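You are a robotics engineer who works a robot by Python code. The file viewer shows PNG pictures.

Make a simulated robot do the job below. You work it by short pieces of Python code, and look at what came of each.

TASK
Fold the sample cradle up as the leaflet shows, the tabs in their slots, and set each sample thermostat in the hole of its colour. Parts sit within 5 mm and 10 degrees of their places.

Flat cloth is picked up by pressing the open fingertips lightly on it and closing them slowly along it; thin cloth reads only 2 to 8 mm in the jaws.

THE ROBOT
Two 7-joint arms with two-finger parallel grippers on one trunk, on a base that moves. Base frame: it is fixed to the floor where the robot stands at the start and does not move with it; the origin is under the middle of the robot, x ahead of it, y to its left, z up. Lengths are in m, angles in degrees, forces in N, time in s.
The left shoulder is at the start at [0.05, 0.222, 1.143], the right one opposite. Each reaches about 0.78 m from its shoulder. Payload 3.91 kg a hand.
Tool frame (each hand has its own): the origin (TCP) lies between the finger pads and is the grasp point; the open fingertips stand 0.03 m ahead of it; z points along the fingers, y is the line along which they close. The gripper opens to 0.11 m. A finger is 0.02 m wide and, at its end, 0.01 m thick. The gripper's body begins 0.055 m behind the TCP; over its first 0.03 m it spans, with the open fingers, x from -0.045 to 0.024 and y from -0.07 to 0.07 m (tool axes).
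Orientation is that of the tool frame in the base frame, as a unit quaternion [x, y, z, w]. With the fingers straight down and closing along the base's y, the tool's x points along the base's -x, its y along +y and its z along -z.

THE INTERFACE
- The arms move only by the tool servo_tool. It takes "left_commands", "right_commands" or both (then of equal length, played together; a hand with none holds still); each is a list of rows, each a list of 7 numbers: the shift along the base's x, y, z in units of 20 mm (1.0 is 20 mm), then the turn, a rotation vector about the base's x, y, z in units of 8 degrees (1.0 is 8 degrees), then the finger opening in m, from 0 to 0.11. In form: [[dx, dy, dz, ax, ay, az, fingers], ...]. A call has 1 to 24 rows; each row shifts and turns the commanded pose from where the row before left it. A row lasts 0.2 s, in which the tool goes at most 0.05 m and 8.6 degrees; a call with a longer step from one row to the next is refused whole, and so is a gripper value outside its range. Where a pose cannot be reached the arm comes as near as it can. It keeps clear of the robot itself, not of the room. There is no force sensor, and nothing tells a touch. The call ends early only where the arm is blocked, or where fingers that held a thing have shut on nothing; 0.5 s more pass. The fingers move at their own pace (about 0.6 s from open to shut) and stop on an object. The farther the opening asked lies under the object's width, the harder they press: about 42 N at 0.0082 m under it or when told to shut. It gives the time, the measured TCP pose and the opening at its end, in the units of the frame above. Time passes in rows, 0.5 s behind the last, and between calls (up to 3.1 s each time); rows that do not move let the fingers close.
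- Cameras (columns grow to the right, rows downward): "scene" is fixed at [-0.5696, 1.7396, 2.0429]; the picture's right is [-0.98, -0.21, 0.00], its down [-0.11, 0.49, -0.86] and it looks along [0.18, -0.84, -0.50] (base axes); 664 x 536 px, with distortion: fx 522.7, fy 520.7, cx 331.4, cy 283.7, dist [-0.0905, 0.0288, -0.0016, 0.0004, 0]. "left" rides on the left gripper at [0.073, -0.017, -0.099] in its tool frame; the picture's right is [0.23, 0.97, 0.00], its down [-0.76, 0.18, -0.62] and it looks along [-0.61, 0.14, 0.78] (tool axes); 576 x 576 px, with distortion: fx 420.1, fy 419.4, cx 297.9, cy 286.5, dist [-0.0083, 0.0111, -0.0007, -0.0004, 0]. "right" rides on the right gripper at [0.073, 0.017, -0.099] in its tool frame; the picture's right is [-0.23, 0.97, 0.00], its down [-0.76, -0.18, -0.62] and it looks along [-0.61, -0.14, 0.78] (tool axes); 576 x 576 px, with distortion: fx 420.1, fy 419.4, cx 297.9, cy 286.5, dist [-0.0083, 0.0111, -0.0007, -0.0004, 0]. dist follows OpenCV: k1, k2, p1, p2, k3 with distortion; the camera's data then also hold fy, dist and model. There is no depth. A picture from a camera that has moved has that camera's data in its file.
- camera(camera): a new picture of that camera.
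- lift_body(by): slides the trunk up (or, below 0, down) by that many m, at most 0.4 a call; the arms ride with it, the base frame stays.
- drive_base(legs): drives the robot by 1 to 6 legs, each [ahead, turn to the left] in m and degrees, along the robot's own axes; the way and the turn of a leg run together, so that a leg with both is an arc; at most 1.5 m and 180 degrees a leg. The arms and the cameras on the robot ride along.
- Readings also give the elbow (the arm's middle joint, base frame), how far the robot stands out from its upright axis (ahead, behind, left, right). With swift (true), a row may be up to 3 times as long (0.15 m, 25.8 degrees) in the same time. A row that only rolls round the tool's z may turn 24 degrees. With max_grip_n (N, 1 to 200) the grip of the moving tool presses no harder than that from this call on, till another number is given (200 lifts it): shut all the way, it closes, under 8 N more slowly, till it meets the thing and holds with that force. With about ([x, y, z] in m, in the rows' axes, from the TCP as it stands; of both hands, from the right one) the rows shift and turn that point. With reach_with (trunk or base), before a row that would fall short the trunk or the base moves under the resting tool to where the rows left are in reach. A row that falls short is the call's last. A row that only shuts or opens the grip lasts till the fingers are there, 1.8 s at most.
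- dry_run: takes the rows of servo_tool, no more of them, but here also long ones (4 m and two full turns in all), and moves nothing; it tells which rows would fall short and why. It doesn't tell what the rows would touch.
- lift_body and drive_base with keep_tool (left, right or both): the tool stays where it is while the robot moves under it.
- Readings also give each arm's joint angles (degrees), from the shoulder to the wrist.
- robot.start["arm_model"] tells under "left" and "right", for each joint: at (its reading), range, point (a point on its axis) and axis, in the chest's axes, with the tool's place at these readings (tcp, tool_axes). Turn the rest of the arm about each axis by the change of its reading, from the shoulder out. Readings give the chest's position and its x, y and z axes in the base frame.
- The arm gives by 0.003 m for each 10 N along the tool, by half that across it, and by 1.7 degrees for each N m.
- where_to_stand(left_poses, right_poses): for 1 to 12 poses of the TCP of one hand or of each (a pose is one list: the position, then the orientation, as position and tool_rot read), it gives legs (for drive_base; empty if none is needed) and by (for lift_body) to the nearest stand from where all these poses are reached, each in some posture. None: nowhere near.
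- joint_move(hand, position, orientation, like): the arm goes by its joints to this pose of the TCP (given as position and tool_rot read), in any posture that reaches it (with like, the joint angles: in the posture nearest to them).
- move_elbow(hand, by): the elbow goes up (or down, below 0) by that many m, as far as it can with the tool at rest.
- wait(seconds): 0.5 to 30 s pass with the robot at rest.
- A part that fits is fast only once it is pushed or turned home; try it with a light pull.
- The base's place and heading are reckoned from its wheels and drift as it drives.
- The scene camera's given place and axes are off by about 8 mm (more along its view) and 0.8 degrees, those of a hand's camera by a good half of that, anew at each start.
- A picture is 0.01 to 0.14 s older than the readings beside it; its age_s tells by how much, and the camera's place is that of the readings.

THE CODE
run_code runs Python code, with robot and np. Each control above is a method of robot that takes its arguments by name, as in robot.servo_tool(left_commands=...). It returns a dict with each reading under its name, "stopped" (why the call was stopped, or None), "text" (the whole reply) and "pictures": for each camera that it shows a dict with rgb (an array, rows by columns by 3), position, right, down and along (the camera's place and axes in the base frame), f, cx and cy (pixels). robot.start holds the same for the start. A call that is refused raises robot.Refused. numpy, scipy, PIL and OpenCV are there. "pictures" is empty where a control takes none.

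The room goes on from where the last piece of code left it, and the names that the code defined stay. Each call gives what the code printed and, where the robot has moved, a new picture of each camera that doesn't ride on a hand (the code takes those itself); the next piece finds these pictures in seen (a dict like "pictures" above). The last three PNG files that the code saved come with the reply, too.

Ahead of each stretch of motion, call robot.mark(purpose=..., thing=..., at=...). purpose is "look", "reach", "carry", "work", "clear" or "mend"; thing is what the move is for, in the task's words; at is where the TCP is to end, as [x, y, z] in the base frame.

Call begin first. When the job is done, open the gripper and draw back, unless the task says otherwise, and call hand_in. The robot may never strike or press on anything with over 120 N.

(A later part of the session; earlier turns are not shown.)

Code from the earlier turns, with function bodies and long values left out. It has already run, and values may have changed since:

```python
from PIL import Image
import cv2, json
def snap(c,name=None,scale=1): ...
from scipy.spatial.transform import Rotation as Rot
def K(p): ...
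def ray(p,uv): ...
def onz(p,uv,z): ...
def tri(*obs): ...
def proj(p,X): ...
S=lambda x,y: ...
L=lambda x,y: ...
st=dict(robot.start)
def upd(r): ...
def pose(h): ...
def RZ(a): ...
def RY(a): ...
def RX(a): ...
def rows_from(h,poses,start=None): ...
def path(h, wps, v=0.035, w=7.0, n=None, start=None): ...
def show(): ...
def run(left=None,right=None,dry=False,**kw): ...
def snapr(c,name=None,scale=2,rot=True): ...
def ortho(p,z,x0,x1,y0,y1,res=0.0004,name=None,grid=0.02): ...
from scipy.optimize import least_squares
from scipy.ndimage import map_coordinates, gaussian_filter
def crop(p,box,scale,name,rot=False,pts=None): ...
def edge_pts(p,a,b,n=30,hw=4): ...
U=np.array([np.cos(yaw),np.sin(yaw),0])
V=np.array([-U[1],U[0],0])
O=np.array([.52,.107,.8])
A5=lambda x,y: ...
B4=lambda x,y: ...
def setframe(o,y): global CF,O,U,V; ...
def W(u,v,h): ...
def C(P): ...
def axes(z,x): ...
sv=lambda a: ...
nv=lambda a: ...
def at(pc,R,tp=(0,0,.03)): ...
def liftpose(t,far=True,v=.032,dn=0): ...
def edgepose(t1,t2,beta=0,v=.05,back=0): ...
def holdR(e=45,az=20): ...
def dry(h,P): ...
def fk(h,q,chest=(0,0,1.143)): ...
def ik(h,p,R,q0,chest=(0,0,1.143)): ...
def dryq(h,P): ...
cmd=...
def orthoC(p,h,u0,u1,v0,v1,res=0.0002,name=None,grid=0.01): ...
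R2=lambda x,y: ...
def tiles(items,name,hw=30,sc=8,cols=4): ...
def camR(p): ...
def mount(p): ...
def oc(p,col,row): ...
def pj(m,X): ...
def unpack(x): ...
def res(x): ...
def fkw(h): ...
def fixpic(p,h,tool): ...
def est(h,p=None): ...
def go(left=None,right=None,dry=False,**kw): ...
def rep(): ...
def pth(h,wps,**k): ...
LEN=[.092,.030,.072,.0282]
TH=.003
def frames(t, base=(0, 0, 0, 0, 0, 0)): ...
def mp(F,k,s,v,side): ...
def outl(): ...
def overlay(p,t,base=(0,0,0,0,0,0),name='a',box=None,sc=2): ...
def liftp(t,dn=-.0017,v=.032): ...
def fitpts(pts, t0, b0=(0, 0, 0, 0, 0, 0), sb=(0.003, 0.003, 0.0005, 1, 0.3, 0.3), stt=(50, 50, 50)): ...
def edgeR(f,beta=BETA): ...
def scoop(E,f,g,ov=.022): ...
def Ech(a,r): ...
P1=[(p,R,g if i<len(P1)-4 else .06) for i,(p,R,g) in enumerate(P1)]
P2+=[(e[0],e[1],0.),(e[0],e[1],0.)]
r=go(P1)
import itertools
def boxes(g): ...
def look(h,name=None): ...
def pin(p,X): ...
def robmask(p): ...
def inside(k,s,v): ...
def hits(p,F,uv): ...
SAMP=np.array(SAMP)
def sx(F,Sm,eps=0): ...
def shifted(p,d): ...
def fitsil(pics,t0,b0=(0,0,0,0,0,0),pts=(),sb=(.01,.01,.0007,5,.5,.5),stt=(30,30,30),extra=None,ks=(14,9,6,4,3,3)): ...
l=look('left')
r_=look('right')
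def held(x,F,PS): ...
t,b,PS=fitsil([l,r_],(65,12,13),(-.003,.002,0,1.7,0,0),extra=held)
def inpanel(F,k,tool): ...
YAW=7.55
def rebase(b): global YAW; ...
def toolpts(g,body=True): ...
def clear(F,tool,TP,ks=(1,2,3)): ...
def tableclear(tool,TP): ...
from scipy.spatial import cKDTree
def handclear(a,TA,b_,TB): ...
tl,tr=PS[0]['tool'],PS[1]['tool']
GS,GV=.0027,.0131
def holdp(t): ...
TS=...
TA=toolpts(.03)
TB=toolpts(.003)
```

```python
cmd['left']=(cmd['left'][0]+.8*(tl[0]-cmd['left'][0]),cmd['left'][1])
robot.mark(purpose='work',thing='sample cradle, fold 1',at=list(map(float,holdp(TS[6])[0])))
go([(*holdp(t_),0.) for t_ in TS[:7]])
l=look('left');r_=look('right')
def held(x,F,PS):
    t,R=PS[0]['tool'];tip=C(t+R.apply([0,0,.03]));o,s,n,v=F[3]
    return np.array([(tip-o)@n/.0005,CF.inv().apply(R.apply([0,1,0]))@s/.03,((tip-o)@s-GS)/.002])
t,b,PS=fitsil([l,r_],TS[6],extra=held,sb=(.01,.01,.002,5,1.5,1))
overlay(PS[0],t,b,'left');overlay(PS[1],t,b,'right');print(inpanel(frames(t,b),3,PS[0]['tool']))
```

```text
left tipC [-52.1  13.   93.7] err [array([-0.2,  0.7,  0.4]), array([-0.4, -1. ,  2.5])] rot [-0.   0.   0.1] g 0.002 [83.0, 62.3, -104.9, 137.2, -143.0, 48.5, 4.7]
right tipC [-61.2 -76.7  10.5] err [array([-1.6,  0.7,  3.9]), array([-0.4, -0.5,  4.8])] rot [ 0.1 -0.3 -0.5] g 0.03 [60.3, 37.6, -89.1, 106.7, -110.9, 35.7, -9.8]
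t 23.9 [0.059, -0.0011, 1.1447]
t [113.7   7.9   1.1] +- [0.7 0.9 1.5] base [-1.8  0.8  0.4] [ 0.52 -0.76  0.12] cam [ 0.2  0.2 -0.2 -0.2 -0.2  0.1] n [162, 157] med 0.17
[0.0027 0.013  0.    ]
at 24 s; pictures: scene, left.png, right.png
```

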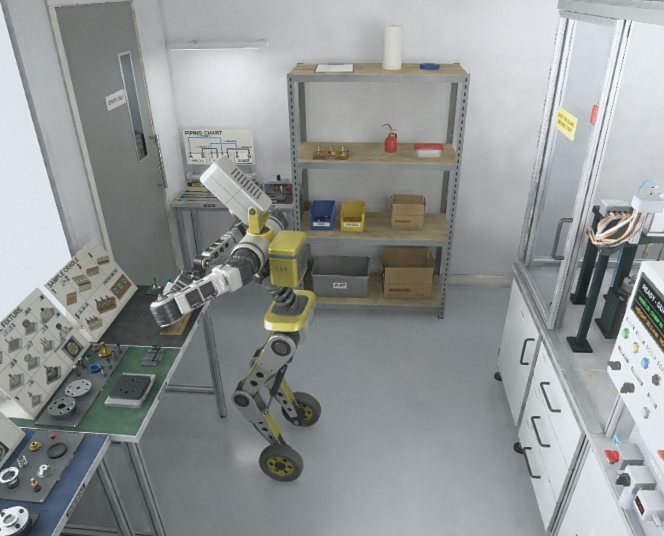

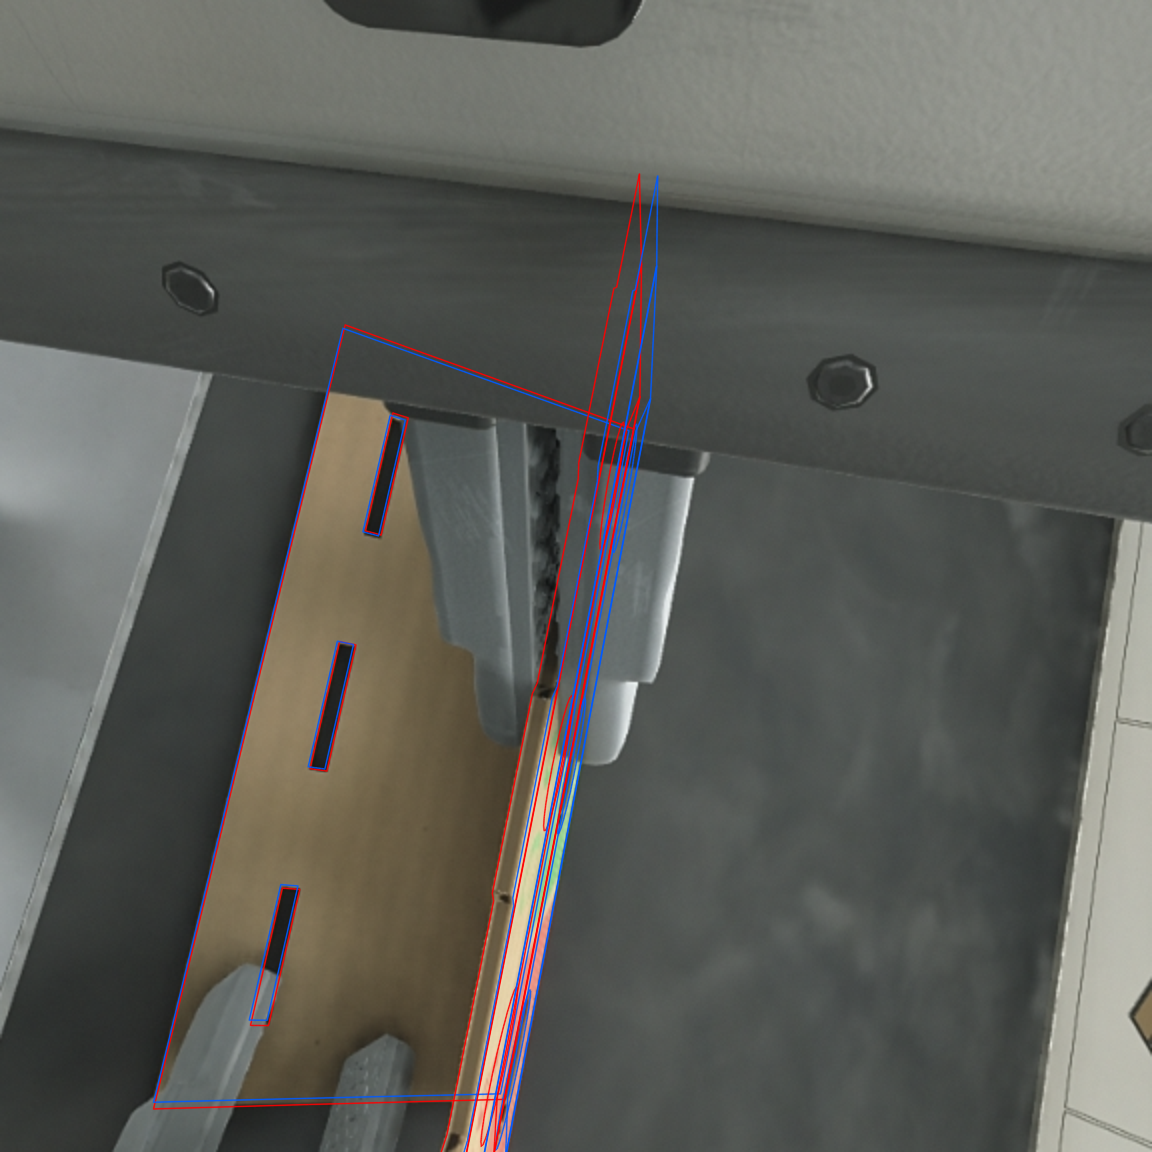

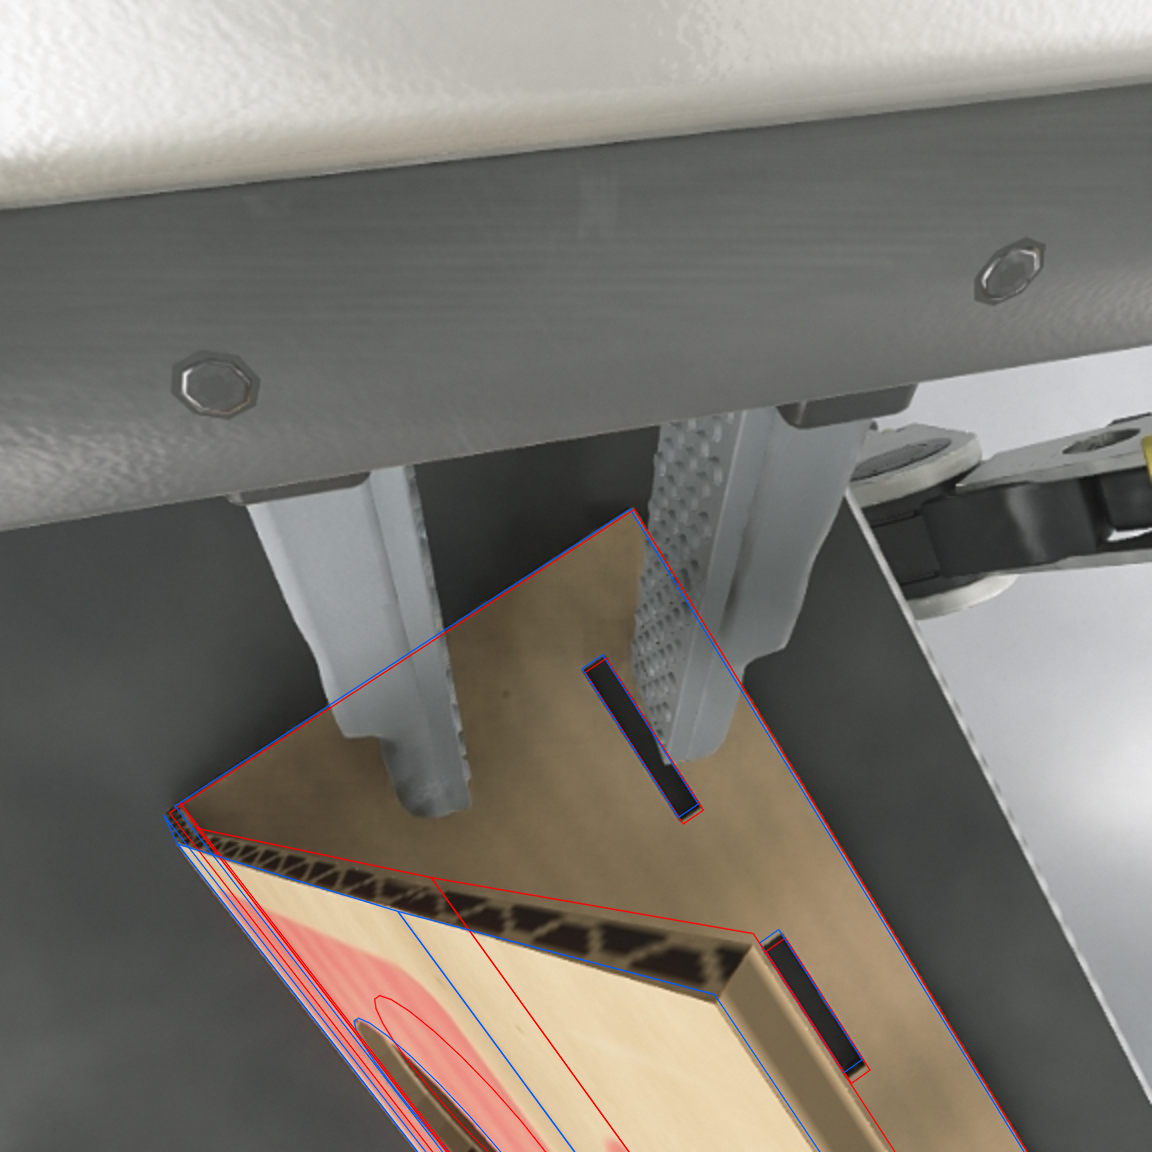

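```python
T2=TS[7:-1]+[(82,78,0)]
robot.mark(purpose='work',thing='sample cradle, fold 2',at=list(map(float,holdp(T2[-1])[0])))
go([(*holdp(t_),0.) for t_ in T2])
l=look('left');r_=look('right')
t,b,PS=fitsil([l,r_],T2[-1],extra=held,sb=(.01,.01,.002,5,1.5,1))
overlay(PS[0],t,b,'left');overlay(PS[1],t,b,'right');print(inpanel(frames(t,b),3,PS[0]['tool']))
```

```text
left tipC [-68.5  14.7  55.1] err [array([-1.5,  1.7, -1. ]), array([-2.8,  2.4, -2. ])] rot [-0.   0.4 -1. ] g 0.002 [-31.5, 5.6, -8.7, 134.1, -156.6, 32.3, -103.3]
right tipC [-59.  -79.5   9.2] err [array([ 1.6, -3.3,  2.9]), array([ 0.5, -1.6,  3.4])] rot [-0.3 -0.7 -0.6] g 0.0302 [60.4, 37.8, -89.0, 106.8, -111.5, 36.0, -9.5]
t 28.7 [0.058, 0.0001, 1.1428]
t [80.  82.1 -2.5] +- [3.3 4.3 1.9] base [-2.2 -0.8  1.3] [-1.22  0.21  0.03] cam [ 0.2 -0.   0.  -0.1  0.  -0.2] n [23, 77] med 0.15
[ 0.0033  0.0141 -0.    ]
at 29 s; pictures: scene, left.png, right.png
```

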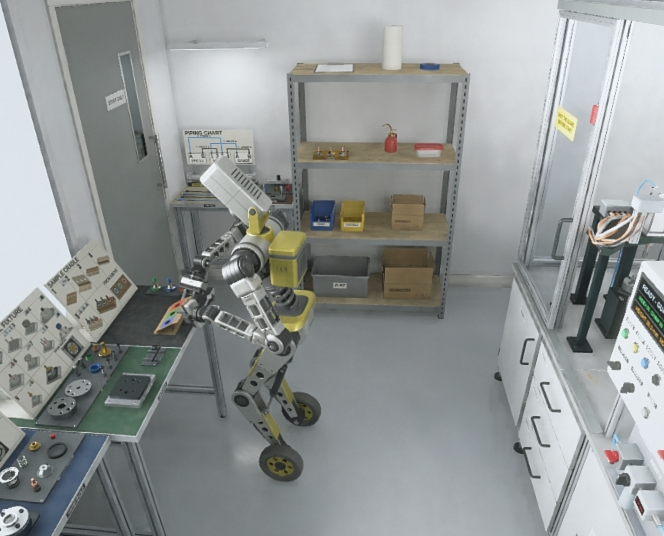

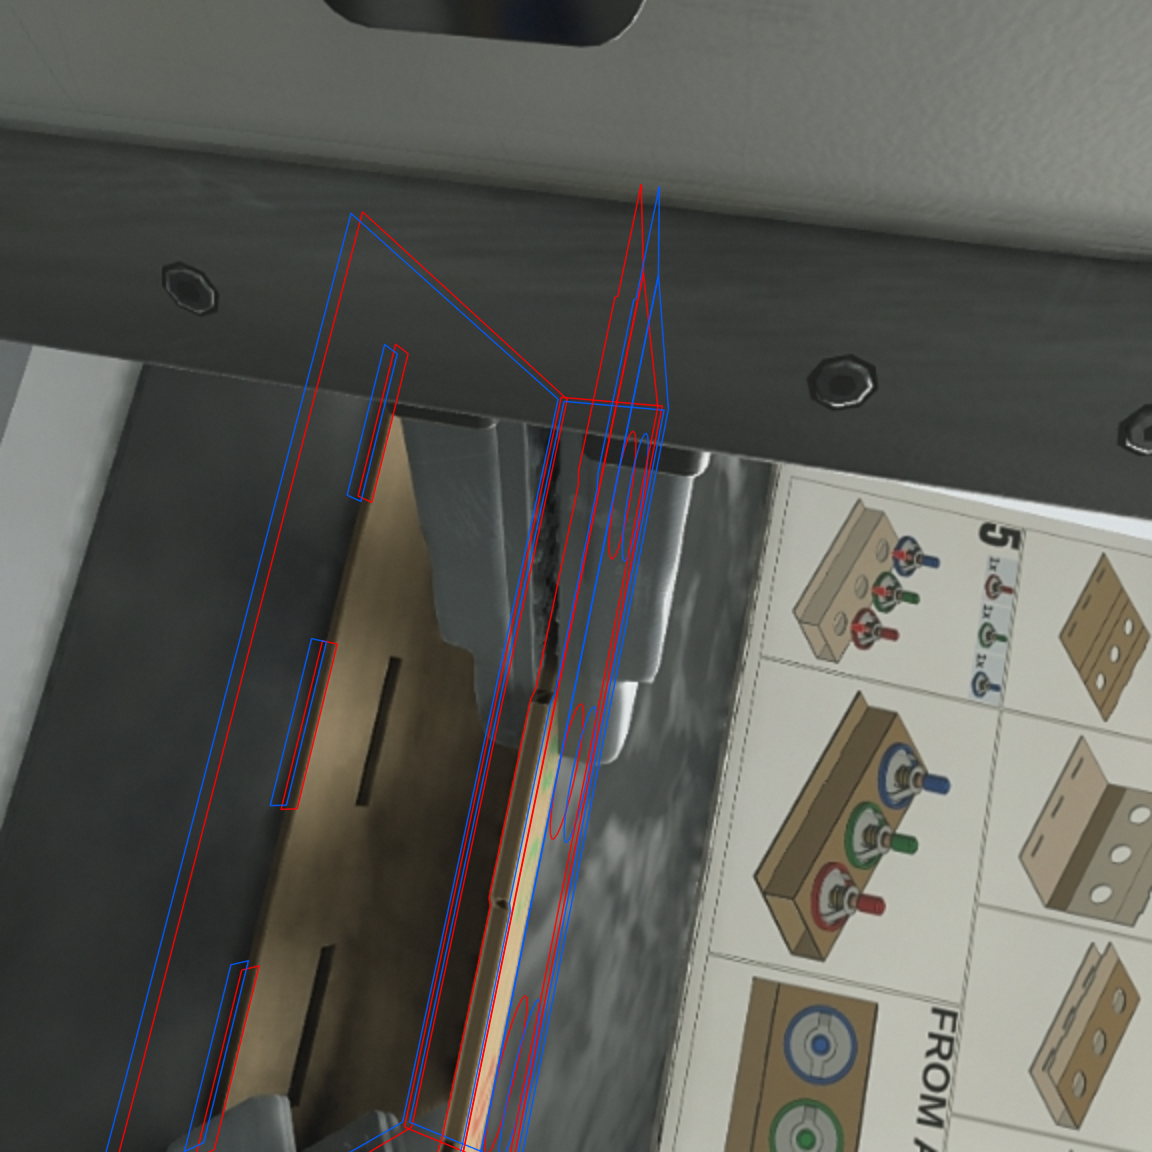

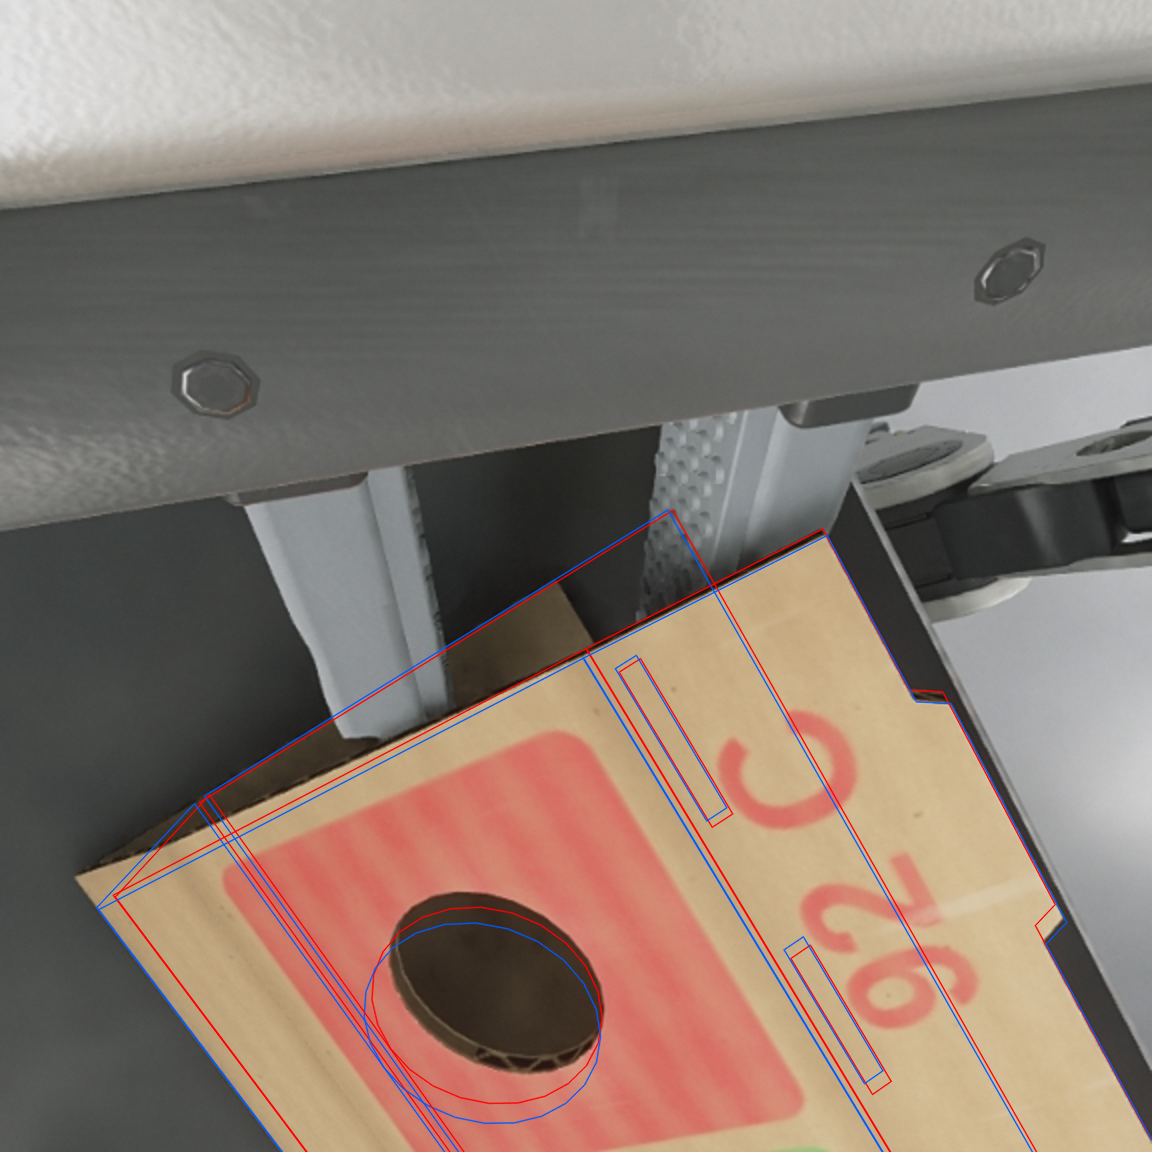

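```python
pts=[(1,(497,982),2,.036,-.064,-1),(1,(557,583),0,-.092,-.1,1),(1,(827,536),3,.0282,-.1,-1),(0,(379,731),0,-.072,0,1),(0,(312,1025),0,-.072,-.064,1)]
t,b,PS=fitsil([l,r_],(130,25,5),(.022,0,0,0,0,0),pts=pts,extra=held,sb=(.01,.01,.002,5,1.5,1))
overlay(PS[0],t,b,'left');overlay(PS[1],t,b,'right');print(inpanel(frames(t,b),3,PS[0]['tool']))
Image.fromarray(seen['scene']['rgb'][270:360,130:230]).resize((1000,900),Image.BICUBIC).save('c.png')
print(clear(frames(t,b),PS[1]['tool'],TA,(0,1,2,3)))
```

```text
t [138.1  14.6   4.6] +- [0.4 0.6 0.9] base [21.4 -1.1  0.5] [-1.27  1.37  0.01] cam [-0.3  0.3 -1.   0.3 -0.3  0.9] n [220, 84] med 0.13
[ 0.0034  0.0141 -0.0002]
[ 1.7 28.8  0.1  3.8]
at 29 s; pictures: left.png, right.png, c.png
```

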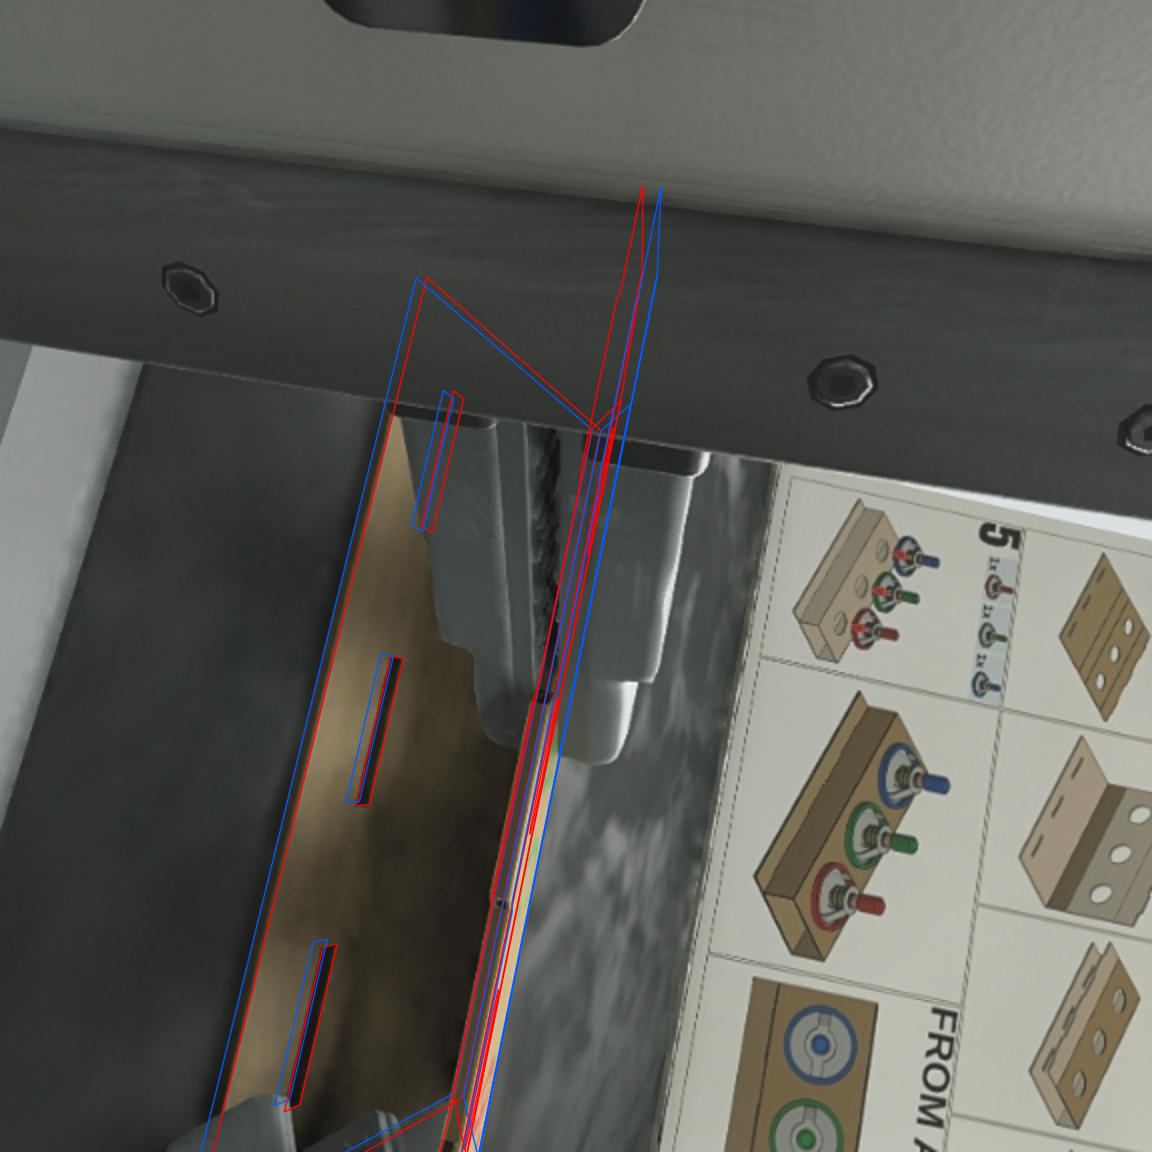

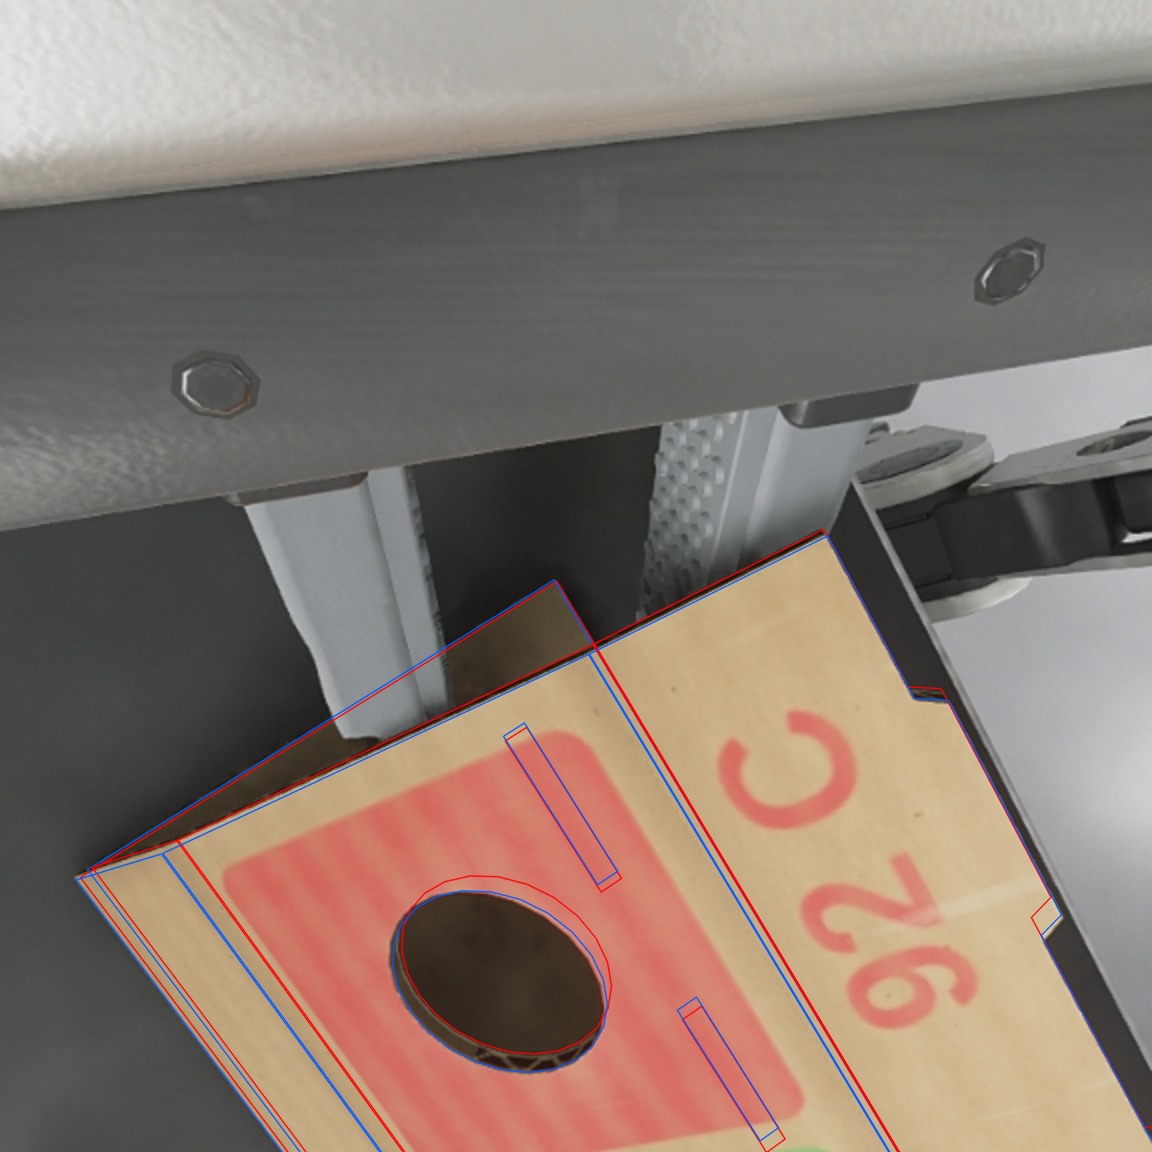

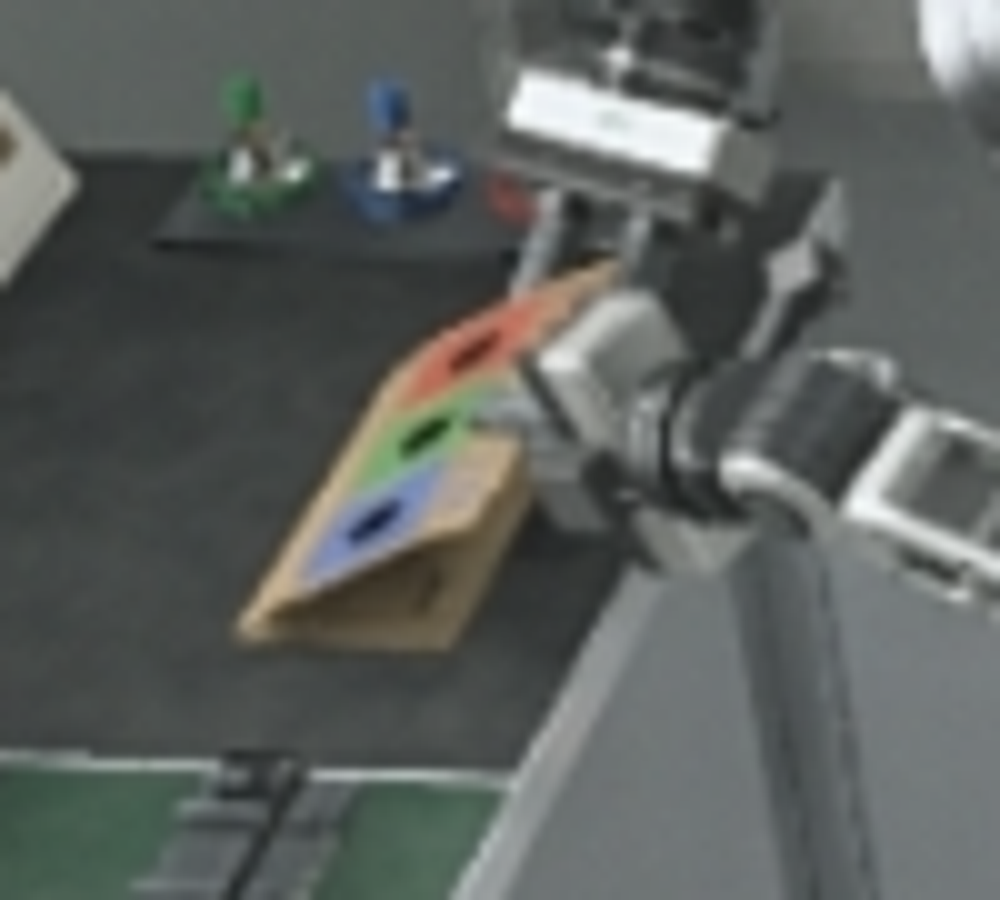

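```python
tS,bS=t.copy(),b.copy();tl,tr=PS[0]['tool'],PS[1]['tool']
pa,Ra=cmd['right'];za=Ra.apply([0,0,1])
RD=axes([0,0,-1],[-1,0,0])
w1=(pa+[0,0,.005]-V*.005,Ra,.03,.004);w2=(w1[0]-za*.05-V*.006,Ra,.03,.02)
Rm=Rot.from_rotvec((RD*Ra.inv()).as_rotvec()*.3)*Ra;Rm2=Rot.from_rotvec((RD*Ra.inv()).as_rotvec()*.8)*Ra
w3=(at([-.06,-.125,.088],Rm),Rm,.045);w4=(at([.01,-.035,.085],Rm2),Rm2,.07);w5=(at([.024,.008,.035],RD),RD,.08,.025)
PR=pth('right',[w1,w2,w3,w4,w5],w=8.3)
pb,Rb_=cmd['left']
PL=[(pb-U*.014*np.clip((i-8)/6,0,1),Rb_,0.) for i in range(len(PR))]
THP=[np.array([.5274,-.1186]),np.array([.5977,-.1092]),np.array([.6673,-.0999])]
def thclear(tool,TP):
    X=tool[0]+tool[1].apply(TP);o=[]
    for c in THP:
        r=np.linalg.norm(X[:,:2]-c,axis=1)
        for rad,top in((.009,.877),(.028,.84)): o.append(np.hypot(np.maximum(r-rad,0),np.maximum(X[:,2]-top,0)).min())
    return round(min(o)*1e3,1)
for a,c in zip(PR,PL):
    T=toolpts(a[2]);bb=bS.copy();bb[0]+=(c[0]-pb)@U
    print(clear(frames(tS,bb),a,T,(0,1,2,3)),handclear(a,T,c,TB),thclear(a,T))
go(PL,PR,dry=True)
def holdq(t,du):
    F=frames(t,np.array([du,0,0,0,0,0]));R=edgeR(sum(t));o,s,n,v=F[3];return at(o+s*GS+v*GV,R),R
seq=[((138,22,12),.004),((132,33,13),.001),((120,47,13),-.004),((105,64,13),-.01),((92,80,12),-.015),((91,88,5),-.015),((91,70,30),-.02)]
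QL=[(*holdq(*s_),0.) for s_ in seq];QR=[(at([s_[1]+.012,.008,0],RD),RD,.08) for s_ in seq]
for a,c in zip(QR,QL): print(tableclear(c,TB),handclear(a,toolpts(.08),c,TB))
go(PL+QL,PR+QR,dry=True)
```

```text
[-0.6 30.9  2.2  5.7] 75.3 6.0
[ 1.9 30.6  2.   5.5] 76.5 5.8
[15.9 35.9  3.8  6.8] 85.8 7.6
[30.9 45.5  7.5  8.1] 97.5 6.9
[47.6 59.2 18.7  9.6] 111.0 7.2
[54.6 60.9 21.5  8.4] 113.7 12.0
[62.  62.7 25.7 11.4] 117.1 25.6
[69.9 65.  31.2 17.2] 120.0 38.7
[78.1 69.1 37.4 24.7] 122.5 50.9
[86.5 73.9 43.5 33.3] 123.8 61.7
[81.6 67.9 35.7 29.3] 113.0 65.4
[78.  65.5 30.7 27.7] 104.0 67.6
[75.2 65.8 28.5 28.4] 97.2 67.2
[73.3 60.7 31.7 31.9] 93.0 68.9
[72.5 56.  36.4 39.4] 91.7 77.3
[72.7 53.5 40.8 48. ] 90.8 91.5
[73.4 54.1 46.  58.4] 90.1 109.2
[74.5 57.3 52.  70.4] 90.9 121.3
[60.  43.1 41.8 75. ] 79.6 131.8
[45.9 32.9 32.9 84.1] 60.8 146.5
[31.9 27.  30.  89.9] 47.2 157.8
DRY 21 every row is in reach
23.7 52.7
21.1 58.3
20.1 56.6
16.9 55.5
13.3 58.3
13.4 62.9
5.2 47.1
DRY 28 every row is in reach
at 29 s; pictures: scene
```

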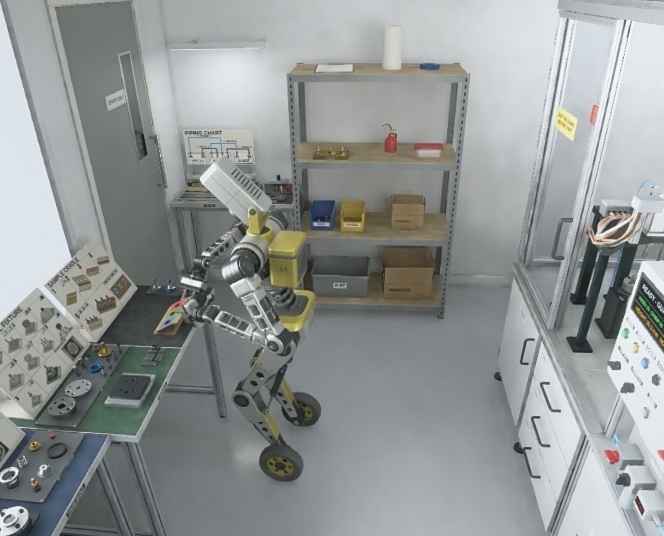

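```python
w1=(pa+[0,0,.005]-V*.002-U*.001,Ra,.03,.006);w2=(w1[0]-za*.05-V*.004-U*.008,Ra,.03,.02)
PR=pth('right',[w1,w2,w3,w4,w5],w=8.3)
PL=[(pb-U*.014*np.clip((i-8)/6,0,1),Rb_,0.) for i in range(len(PR))]
for a in PR[:6]: print(clear(frames(tS,bS),a,TA,(0,1,2,3)),thclear(a,TA))
robot.mark(purpose='reach',thing='sample cradle, back of fold 1',at=list(map(float,PR[-1][0])))
go(PL,PR,max_grip_n=200)
l=look('left');r_=look('right')
t,b,PS=fitsil([l,r_],tS,bS-[.013,0,0,0,0,0],extra=held,sb=(.01,.01,.004,5,3,1))
overlay(PS[0],t,b,'left');overlay(PS[1],t,b,'right');print(inpanel(frames(t,b),3,PS[0]['tool']))
```

```text
[ 2.  31.6  0.7  3.9] 8.3
[14.7 39.5  2.8  5.5] 11.2
[30.8 50.4  5.4  7.2] 14.4
[47.6 64.5 15.5  8.8] 16.8
[55.1 65.4 17.6  5.9] 12.7
[61.8 66.5 23.8  9. ] 26.3
left tipC [-78.6  14.7  56.9] err [array([ 0.9,  1.5, -0.2]), array([2. , 1.8, 0.7])] rot [-0.   0.1 -0. ] g 0.002 [-35.4, -1.7, -6.6, 135.7, -151.6, 33.4, -114.4]
right tipC [24.6  7.  35.9] err [array([ 0.4, -1.1,  0.9]), array([ 0.7, -1.3,  0.9])] rot [ 0.4 -0.1 -0.1] g 0.0802 [82.0, -15.9, -97.4, 45.8, -91.8, 80.6, -127.1]
t 33.1 [0.0607, -0.0003, 1.1436]
t [116.2  35.5   5.4] +- [2.4 4.9 1.7] base [ 3.  -3.8 -1.6] [-0.13  2.69 -1.32] cam [0.  0.  0.1 0.  0.  0. ] n [115, 0] med 0.56
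[ 0.0022  0.0169 -0.0001]
at 33 s; pictures: scene, left.png, right.png
```

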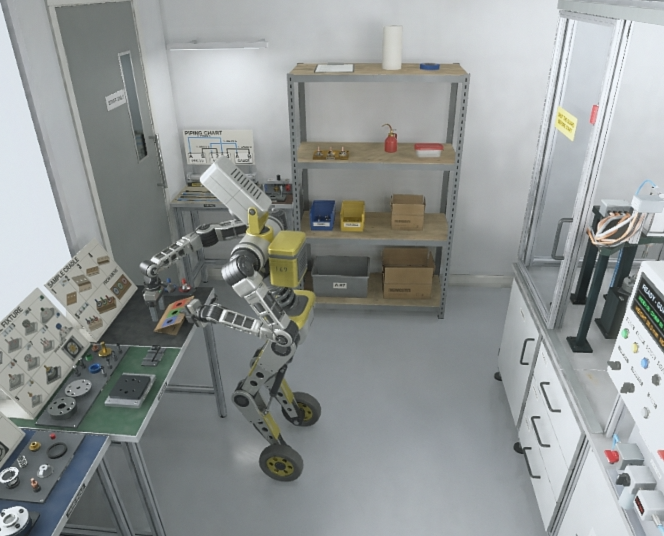

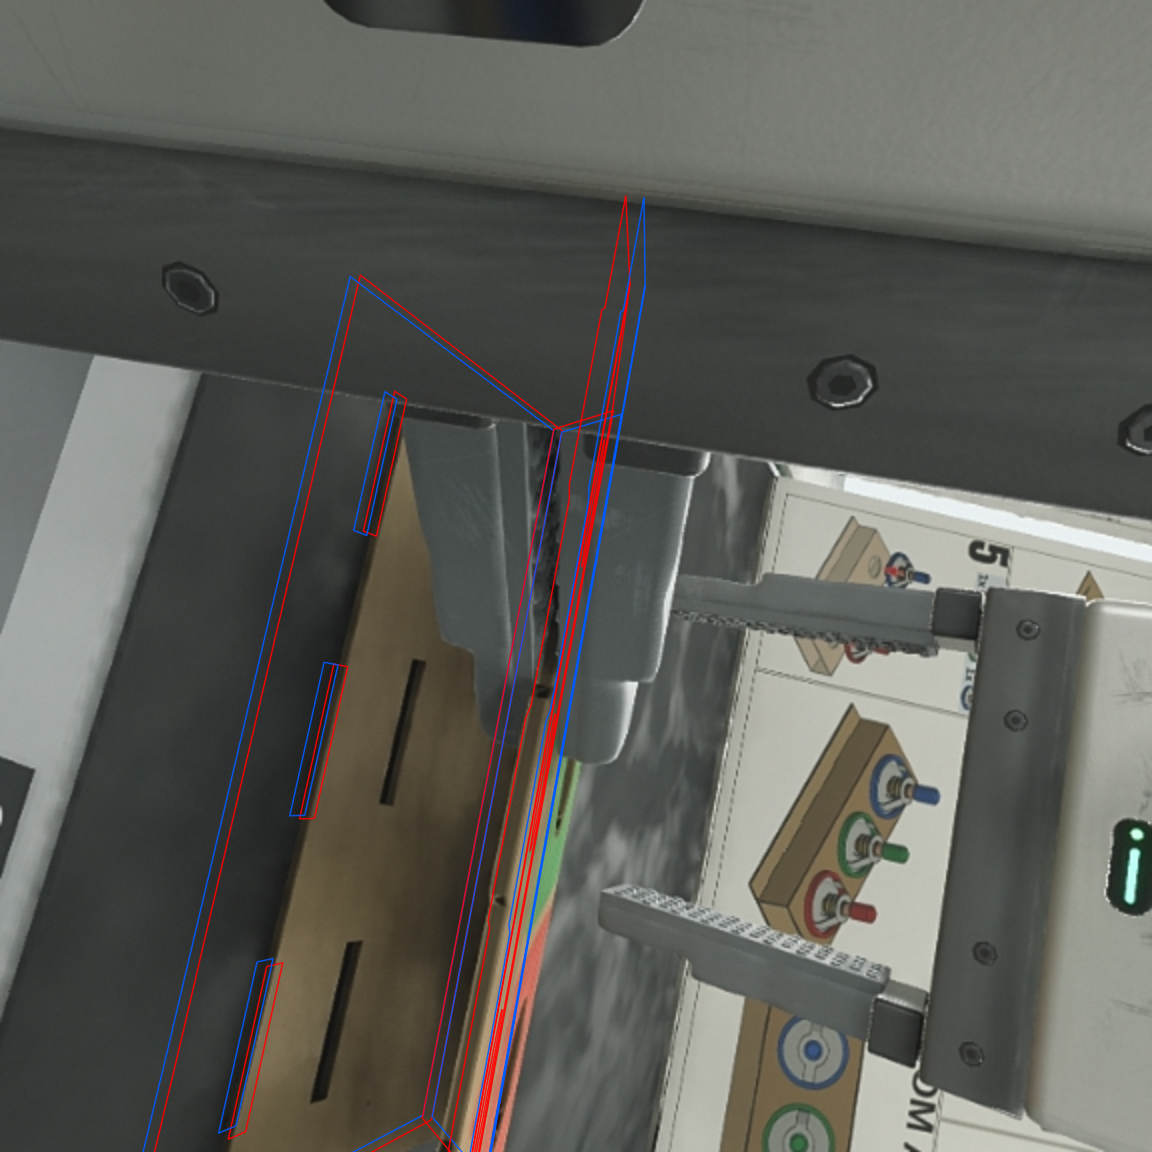

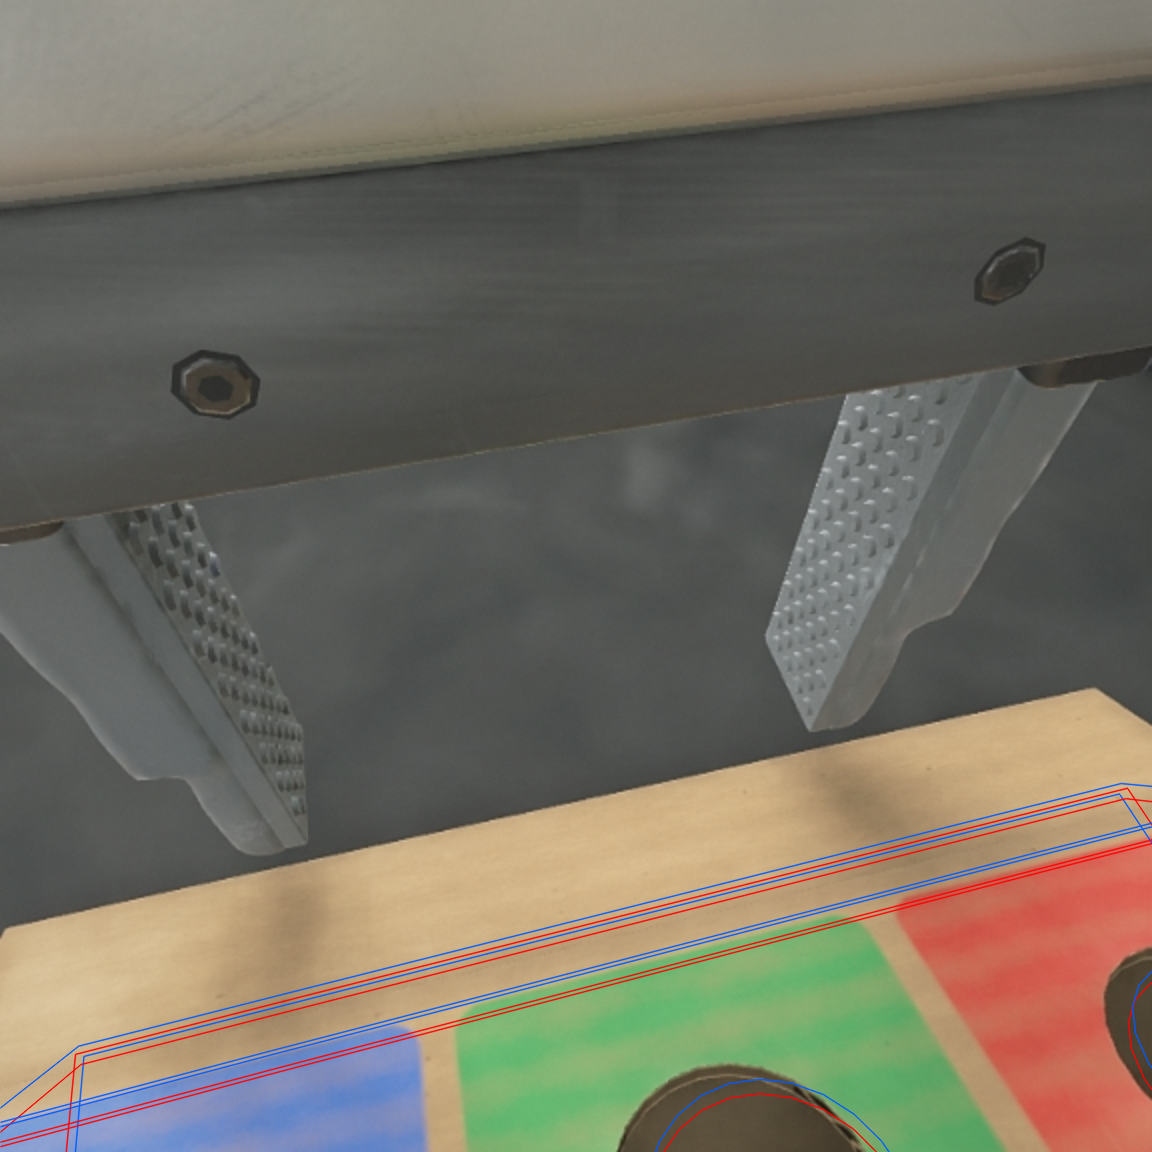

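```python
pts=[(1,(1095,688),1,0,-.1,-1),(1,(5,928),1,0,.1,-1),(0,(403,732),0,-.072,0,1),(0,(337,1021),0,-.072,-.064,1)]
t,b=fitpts([([l,r_][p[0]],*p[1:]) for p in pts],(145,5,0),(.015,0,.015,0,9,0),sb=(.01,.01,.02,5,10,1),stt=(10,5,5))
t,b,PS=fitsil([l,r_],t,b,pts=pts,extra=held,sb=(.01,.01,.02,5,10,1))
overlay(PS[0],t,b,'left');overlay(PS[1],t,b,'right');print(inpanel(frames(t,b),3,PS[0]['tool']))
F=frames(t,b);print([C(mp(F,0,-.092,v,-1)) for v in(-.1,.1)])
```

```text
t [143.7   5.    0. ] base [18.3  0.3 15.7] [-0.39  9.43  0.3 ] res [-0.1  0.  -0.1 -0.2 -0.3 -0.3  0.1  0.5]
t [145.    3.    1.3] +- [0.5 0.8 1.8] base [18.5  0.4 16.2] [-0.45 10.67 -0.15] cam [ 0.1  0.3 -0.5 -0.1 -0.3  0.5] n [172, 59] med 0.18
[ 0.0027  0.0137 -0.    ]
[array([-0.0727, -0.0988, -0.0005]), array([-0.071 ,  0.1011, -0.0011])]
at 33 s; pictures: left.png, right.png
```

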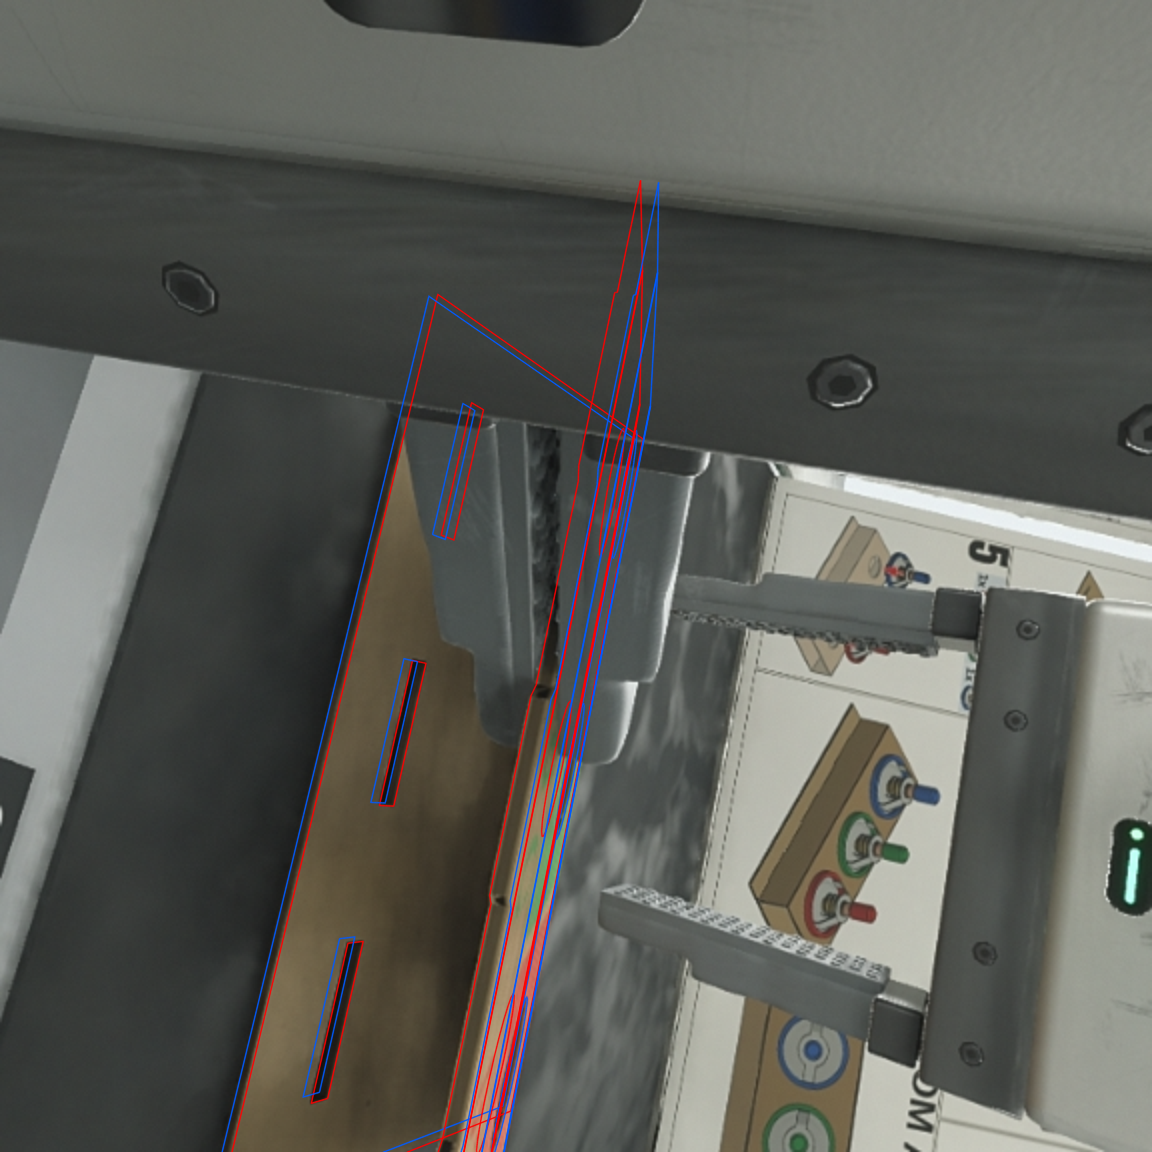

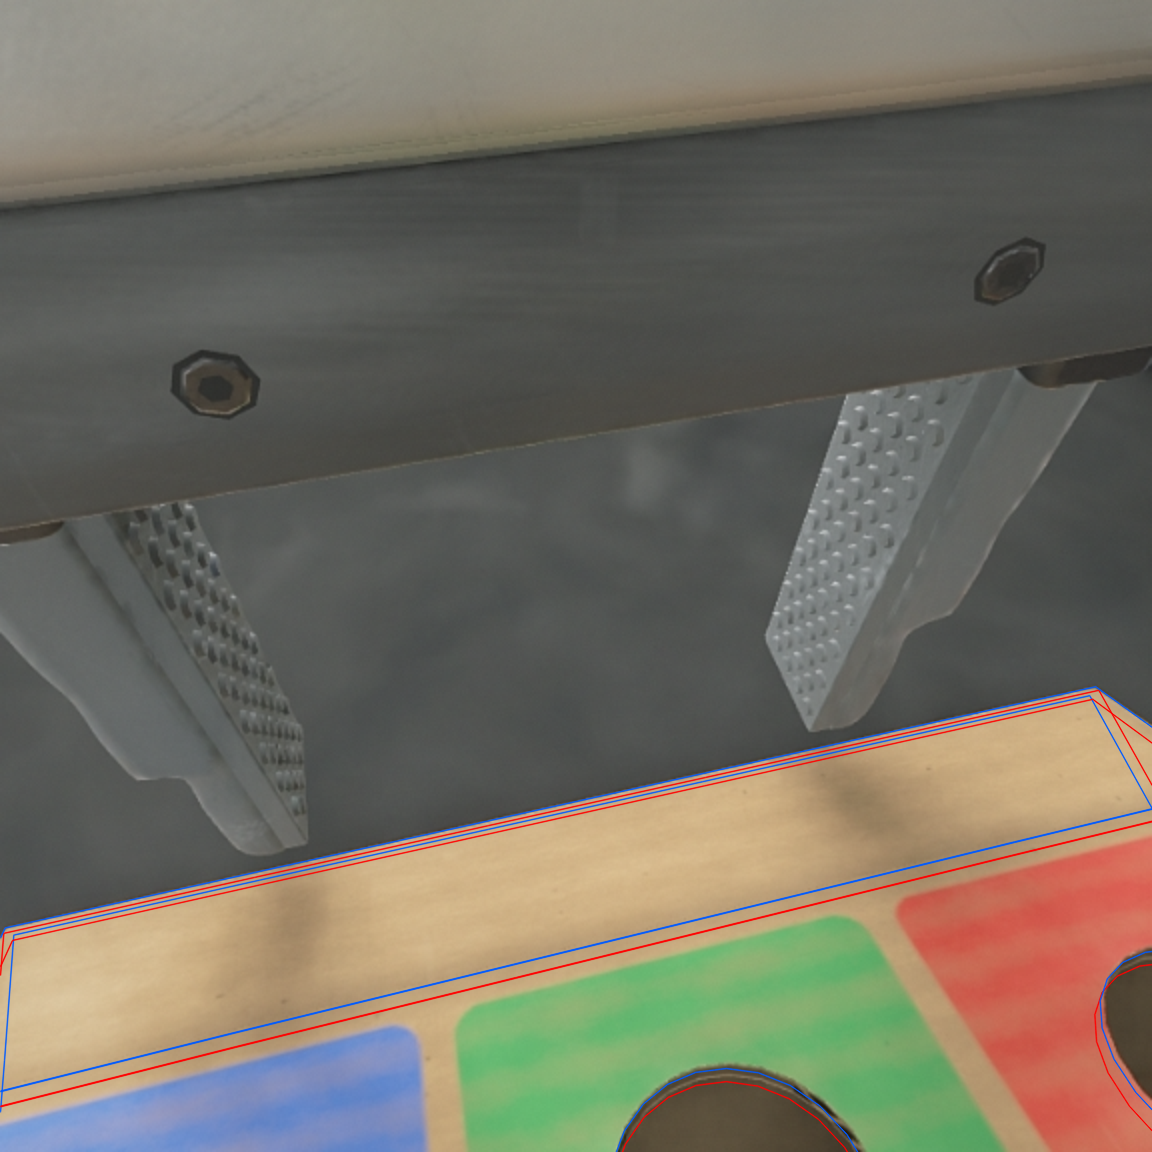

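```python
tl,tr=PS[0]['tool'],PS[1]['tool']
for h,tt in(('left',tl),('right',tr)):
    print(h,CF.inv().apply(tt[0]-cmd[h][0]));cmd[h]=(cmd[h][0]+.8*(tt[0]-cmd[h][0]),cmd[h][1])
print('hinge3',F[3][0])
GV=.0141
def bpose(h3,f):
    R=edgeR(f);return at(np.array([h3[0],GV,h3[1]])+GS*sv(f),R),R
def solve2(h1,h3):
    d=np.array(h3)-h1;c=np.linalg.norm(d);a=np.degrees(np.arctan2(d[1],d[0]))%360;c=min(c,.10199)
    return a-np.degrees(np.arccos((c*c+.03**2-.072**2)/(2*c*.03))),a+np.degrees(np.arccos((c*c-.03**2+.072**2)/(2*c*.072)))
def apose(h1): return at([h1[0]+.0115,.008,h1[1]-.010],RD),RD
PR=pth('right',[(at([.036,.008,.024],RD),RD,.08,.01),(at([.034,.008,.008],RD),RD,.08,.009)])
robot.mark(purpose='reach',thing='sample cradle, back of fold 1',at=list(map(float,PR[-1][0])))
seq=[((.0175,.0177),(-.0765,.056),160),((.014,.0172),(-.0765,.056),162),((.0105,.0163),(-.0765,.056),166),((.007,.0153),(-.0765,.056),170),((.003,.0143),(-.077,.056),174),((-.002,.0133),(-.079,.056),177),((-.007,.0127),(-.082,.055),180),((-.012,.0122),(-.085,.054),182),((-.016,.012),(-.088,.052),183),((-.020,.012),(-.091,.050),184)]
QL=[(*bpose(s_[1],s_[2]),0.) for s_ in seq];QR=[(*apose(s_[0]),.08) for s_ in seq]
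T8=toolpts(.08)
for s_,a,c in zip(seq,QR,QL): print(np.round(solve2(s_[0],s_[1])),s_[2],tableclear(c,TB),handclear(a,T8,c,TB))
PL=[(*cmd['left'],0.)]*len(PR)
go(PL+QL,PR+QR,dry=True)
```

```text
left [0.0016 0.002  0.0005]
right [ 0.     -0.0015  0.0014]
hinge3 [-0.0761  0.0013  0.0563]
[149. 161.] 160 29.4 48.1
[133. 166.] 162 27.1 47.1
[123. 168.] 166 22.4 46.5
[115. 169.] 170 17.9 46.0
[108. 169.] 174 14.2 45.7
[102. 169.] 177 12.9 45.2
[ 98. 170.] 180 13.0 46.4
[ 94. 171.] 182 13.5 47.4
[ 91. 172.] 183 15.2 49.5
[ 89. 174.] 184 16.9 51.8
DRY 14 every row is in reach
at 33 s; pictures: scene
```

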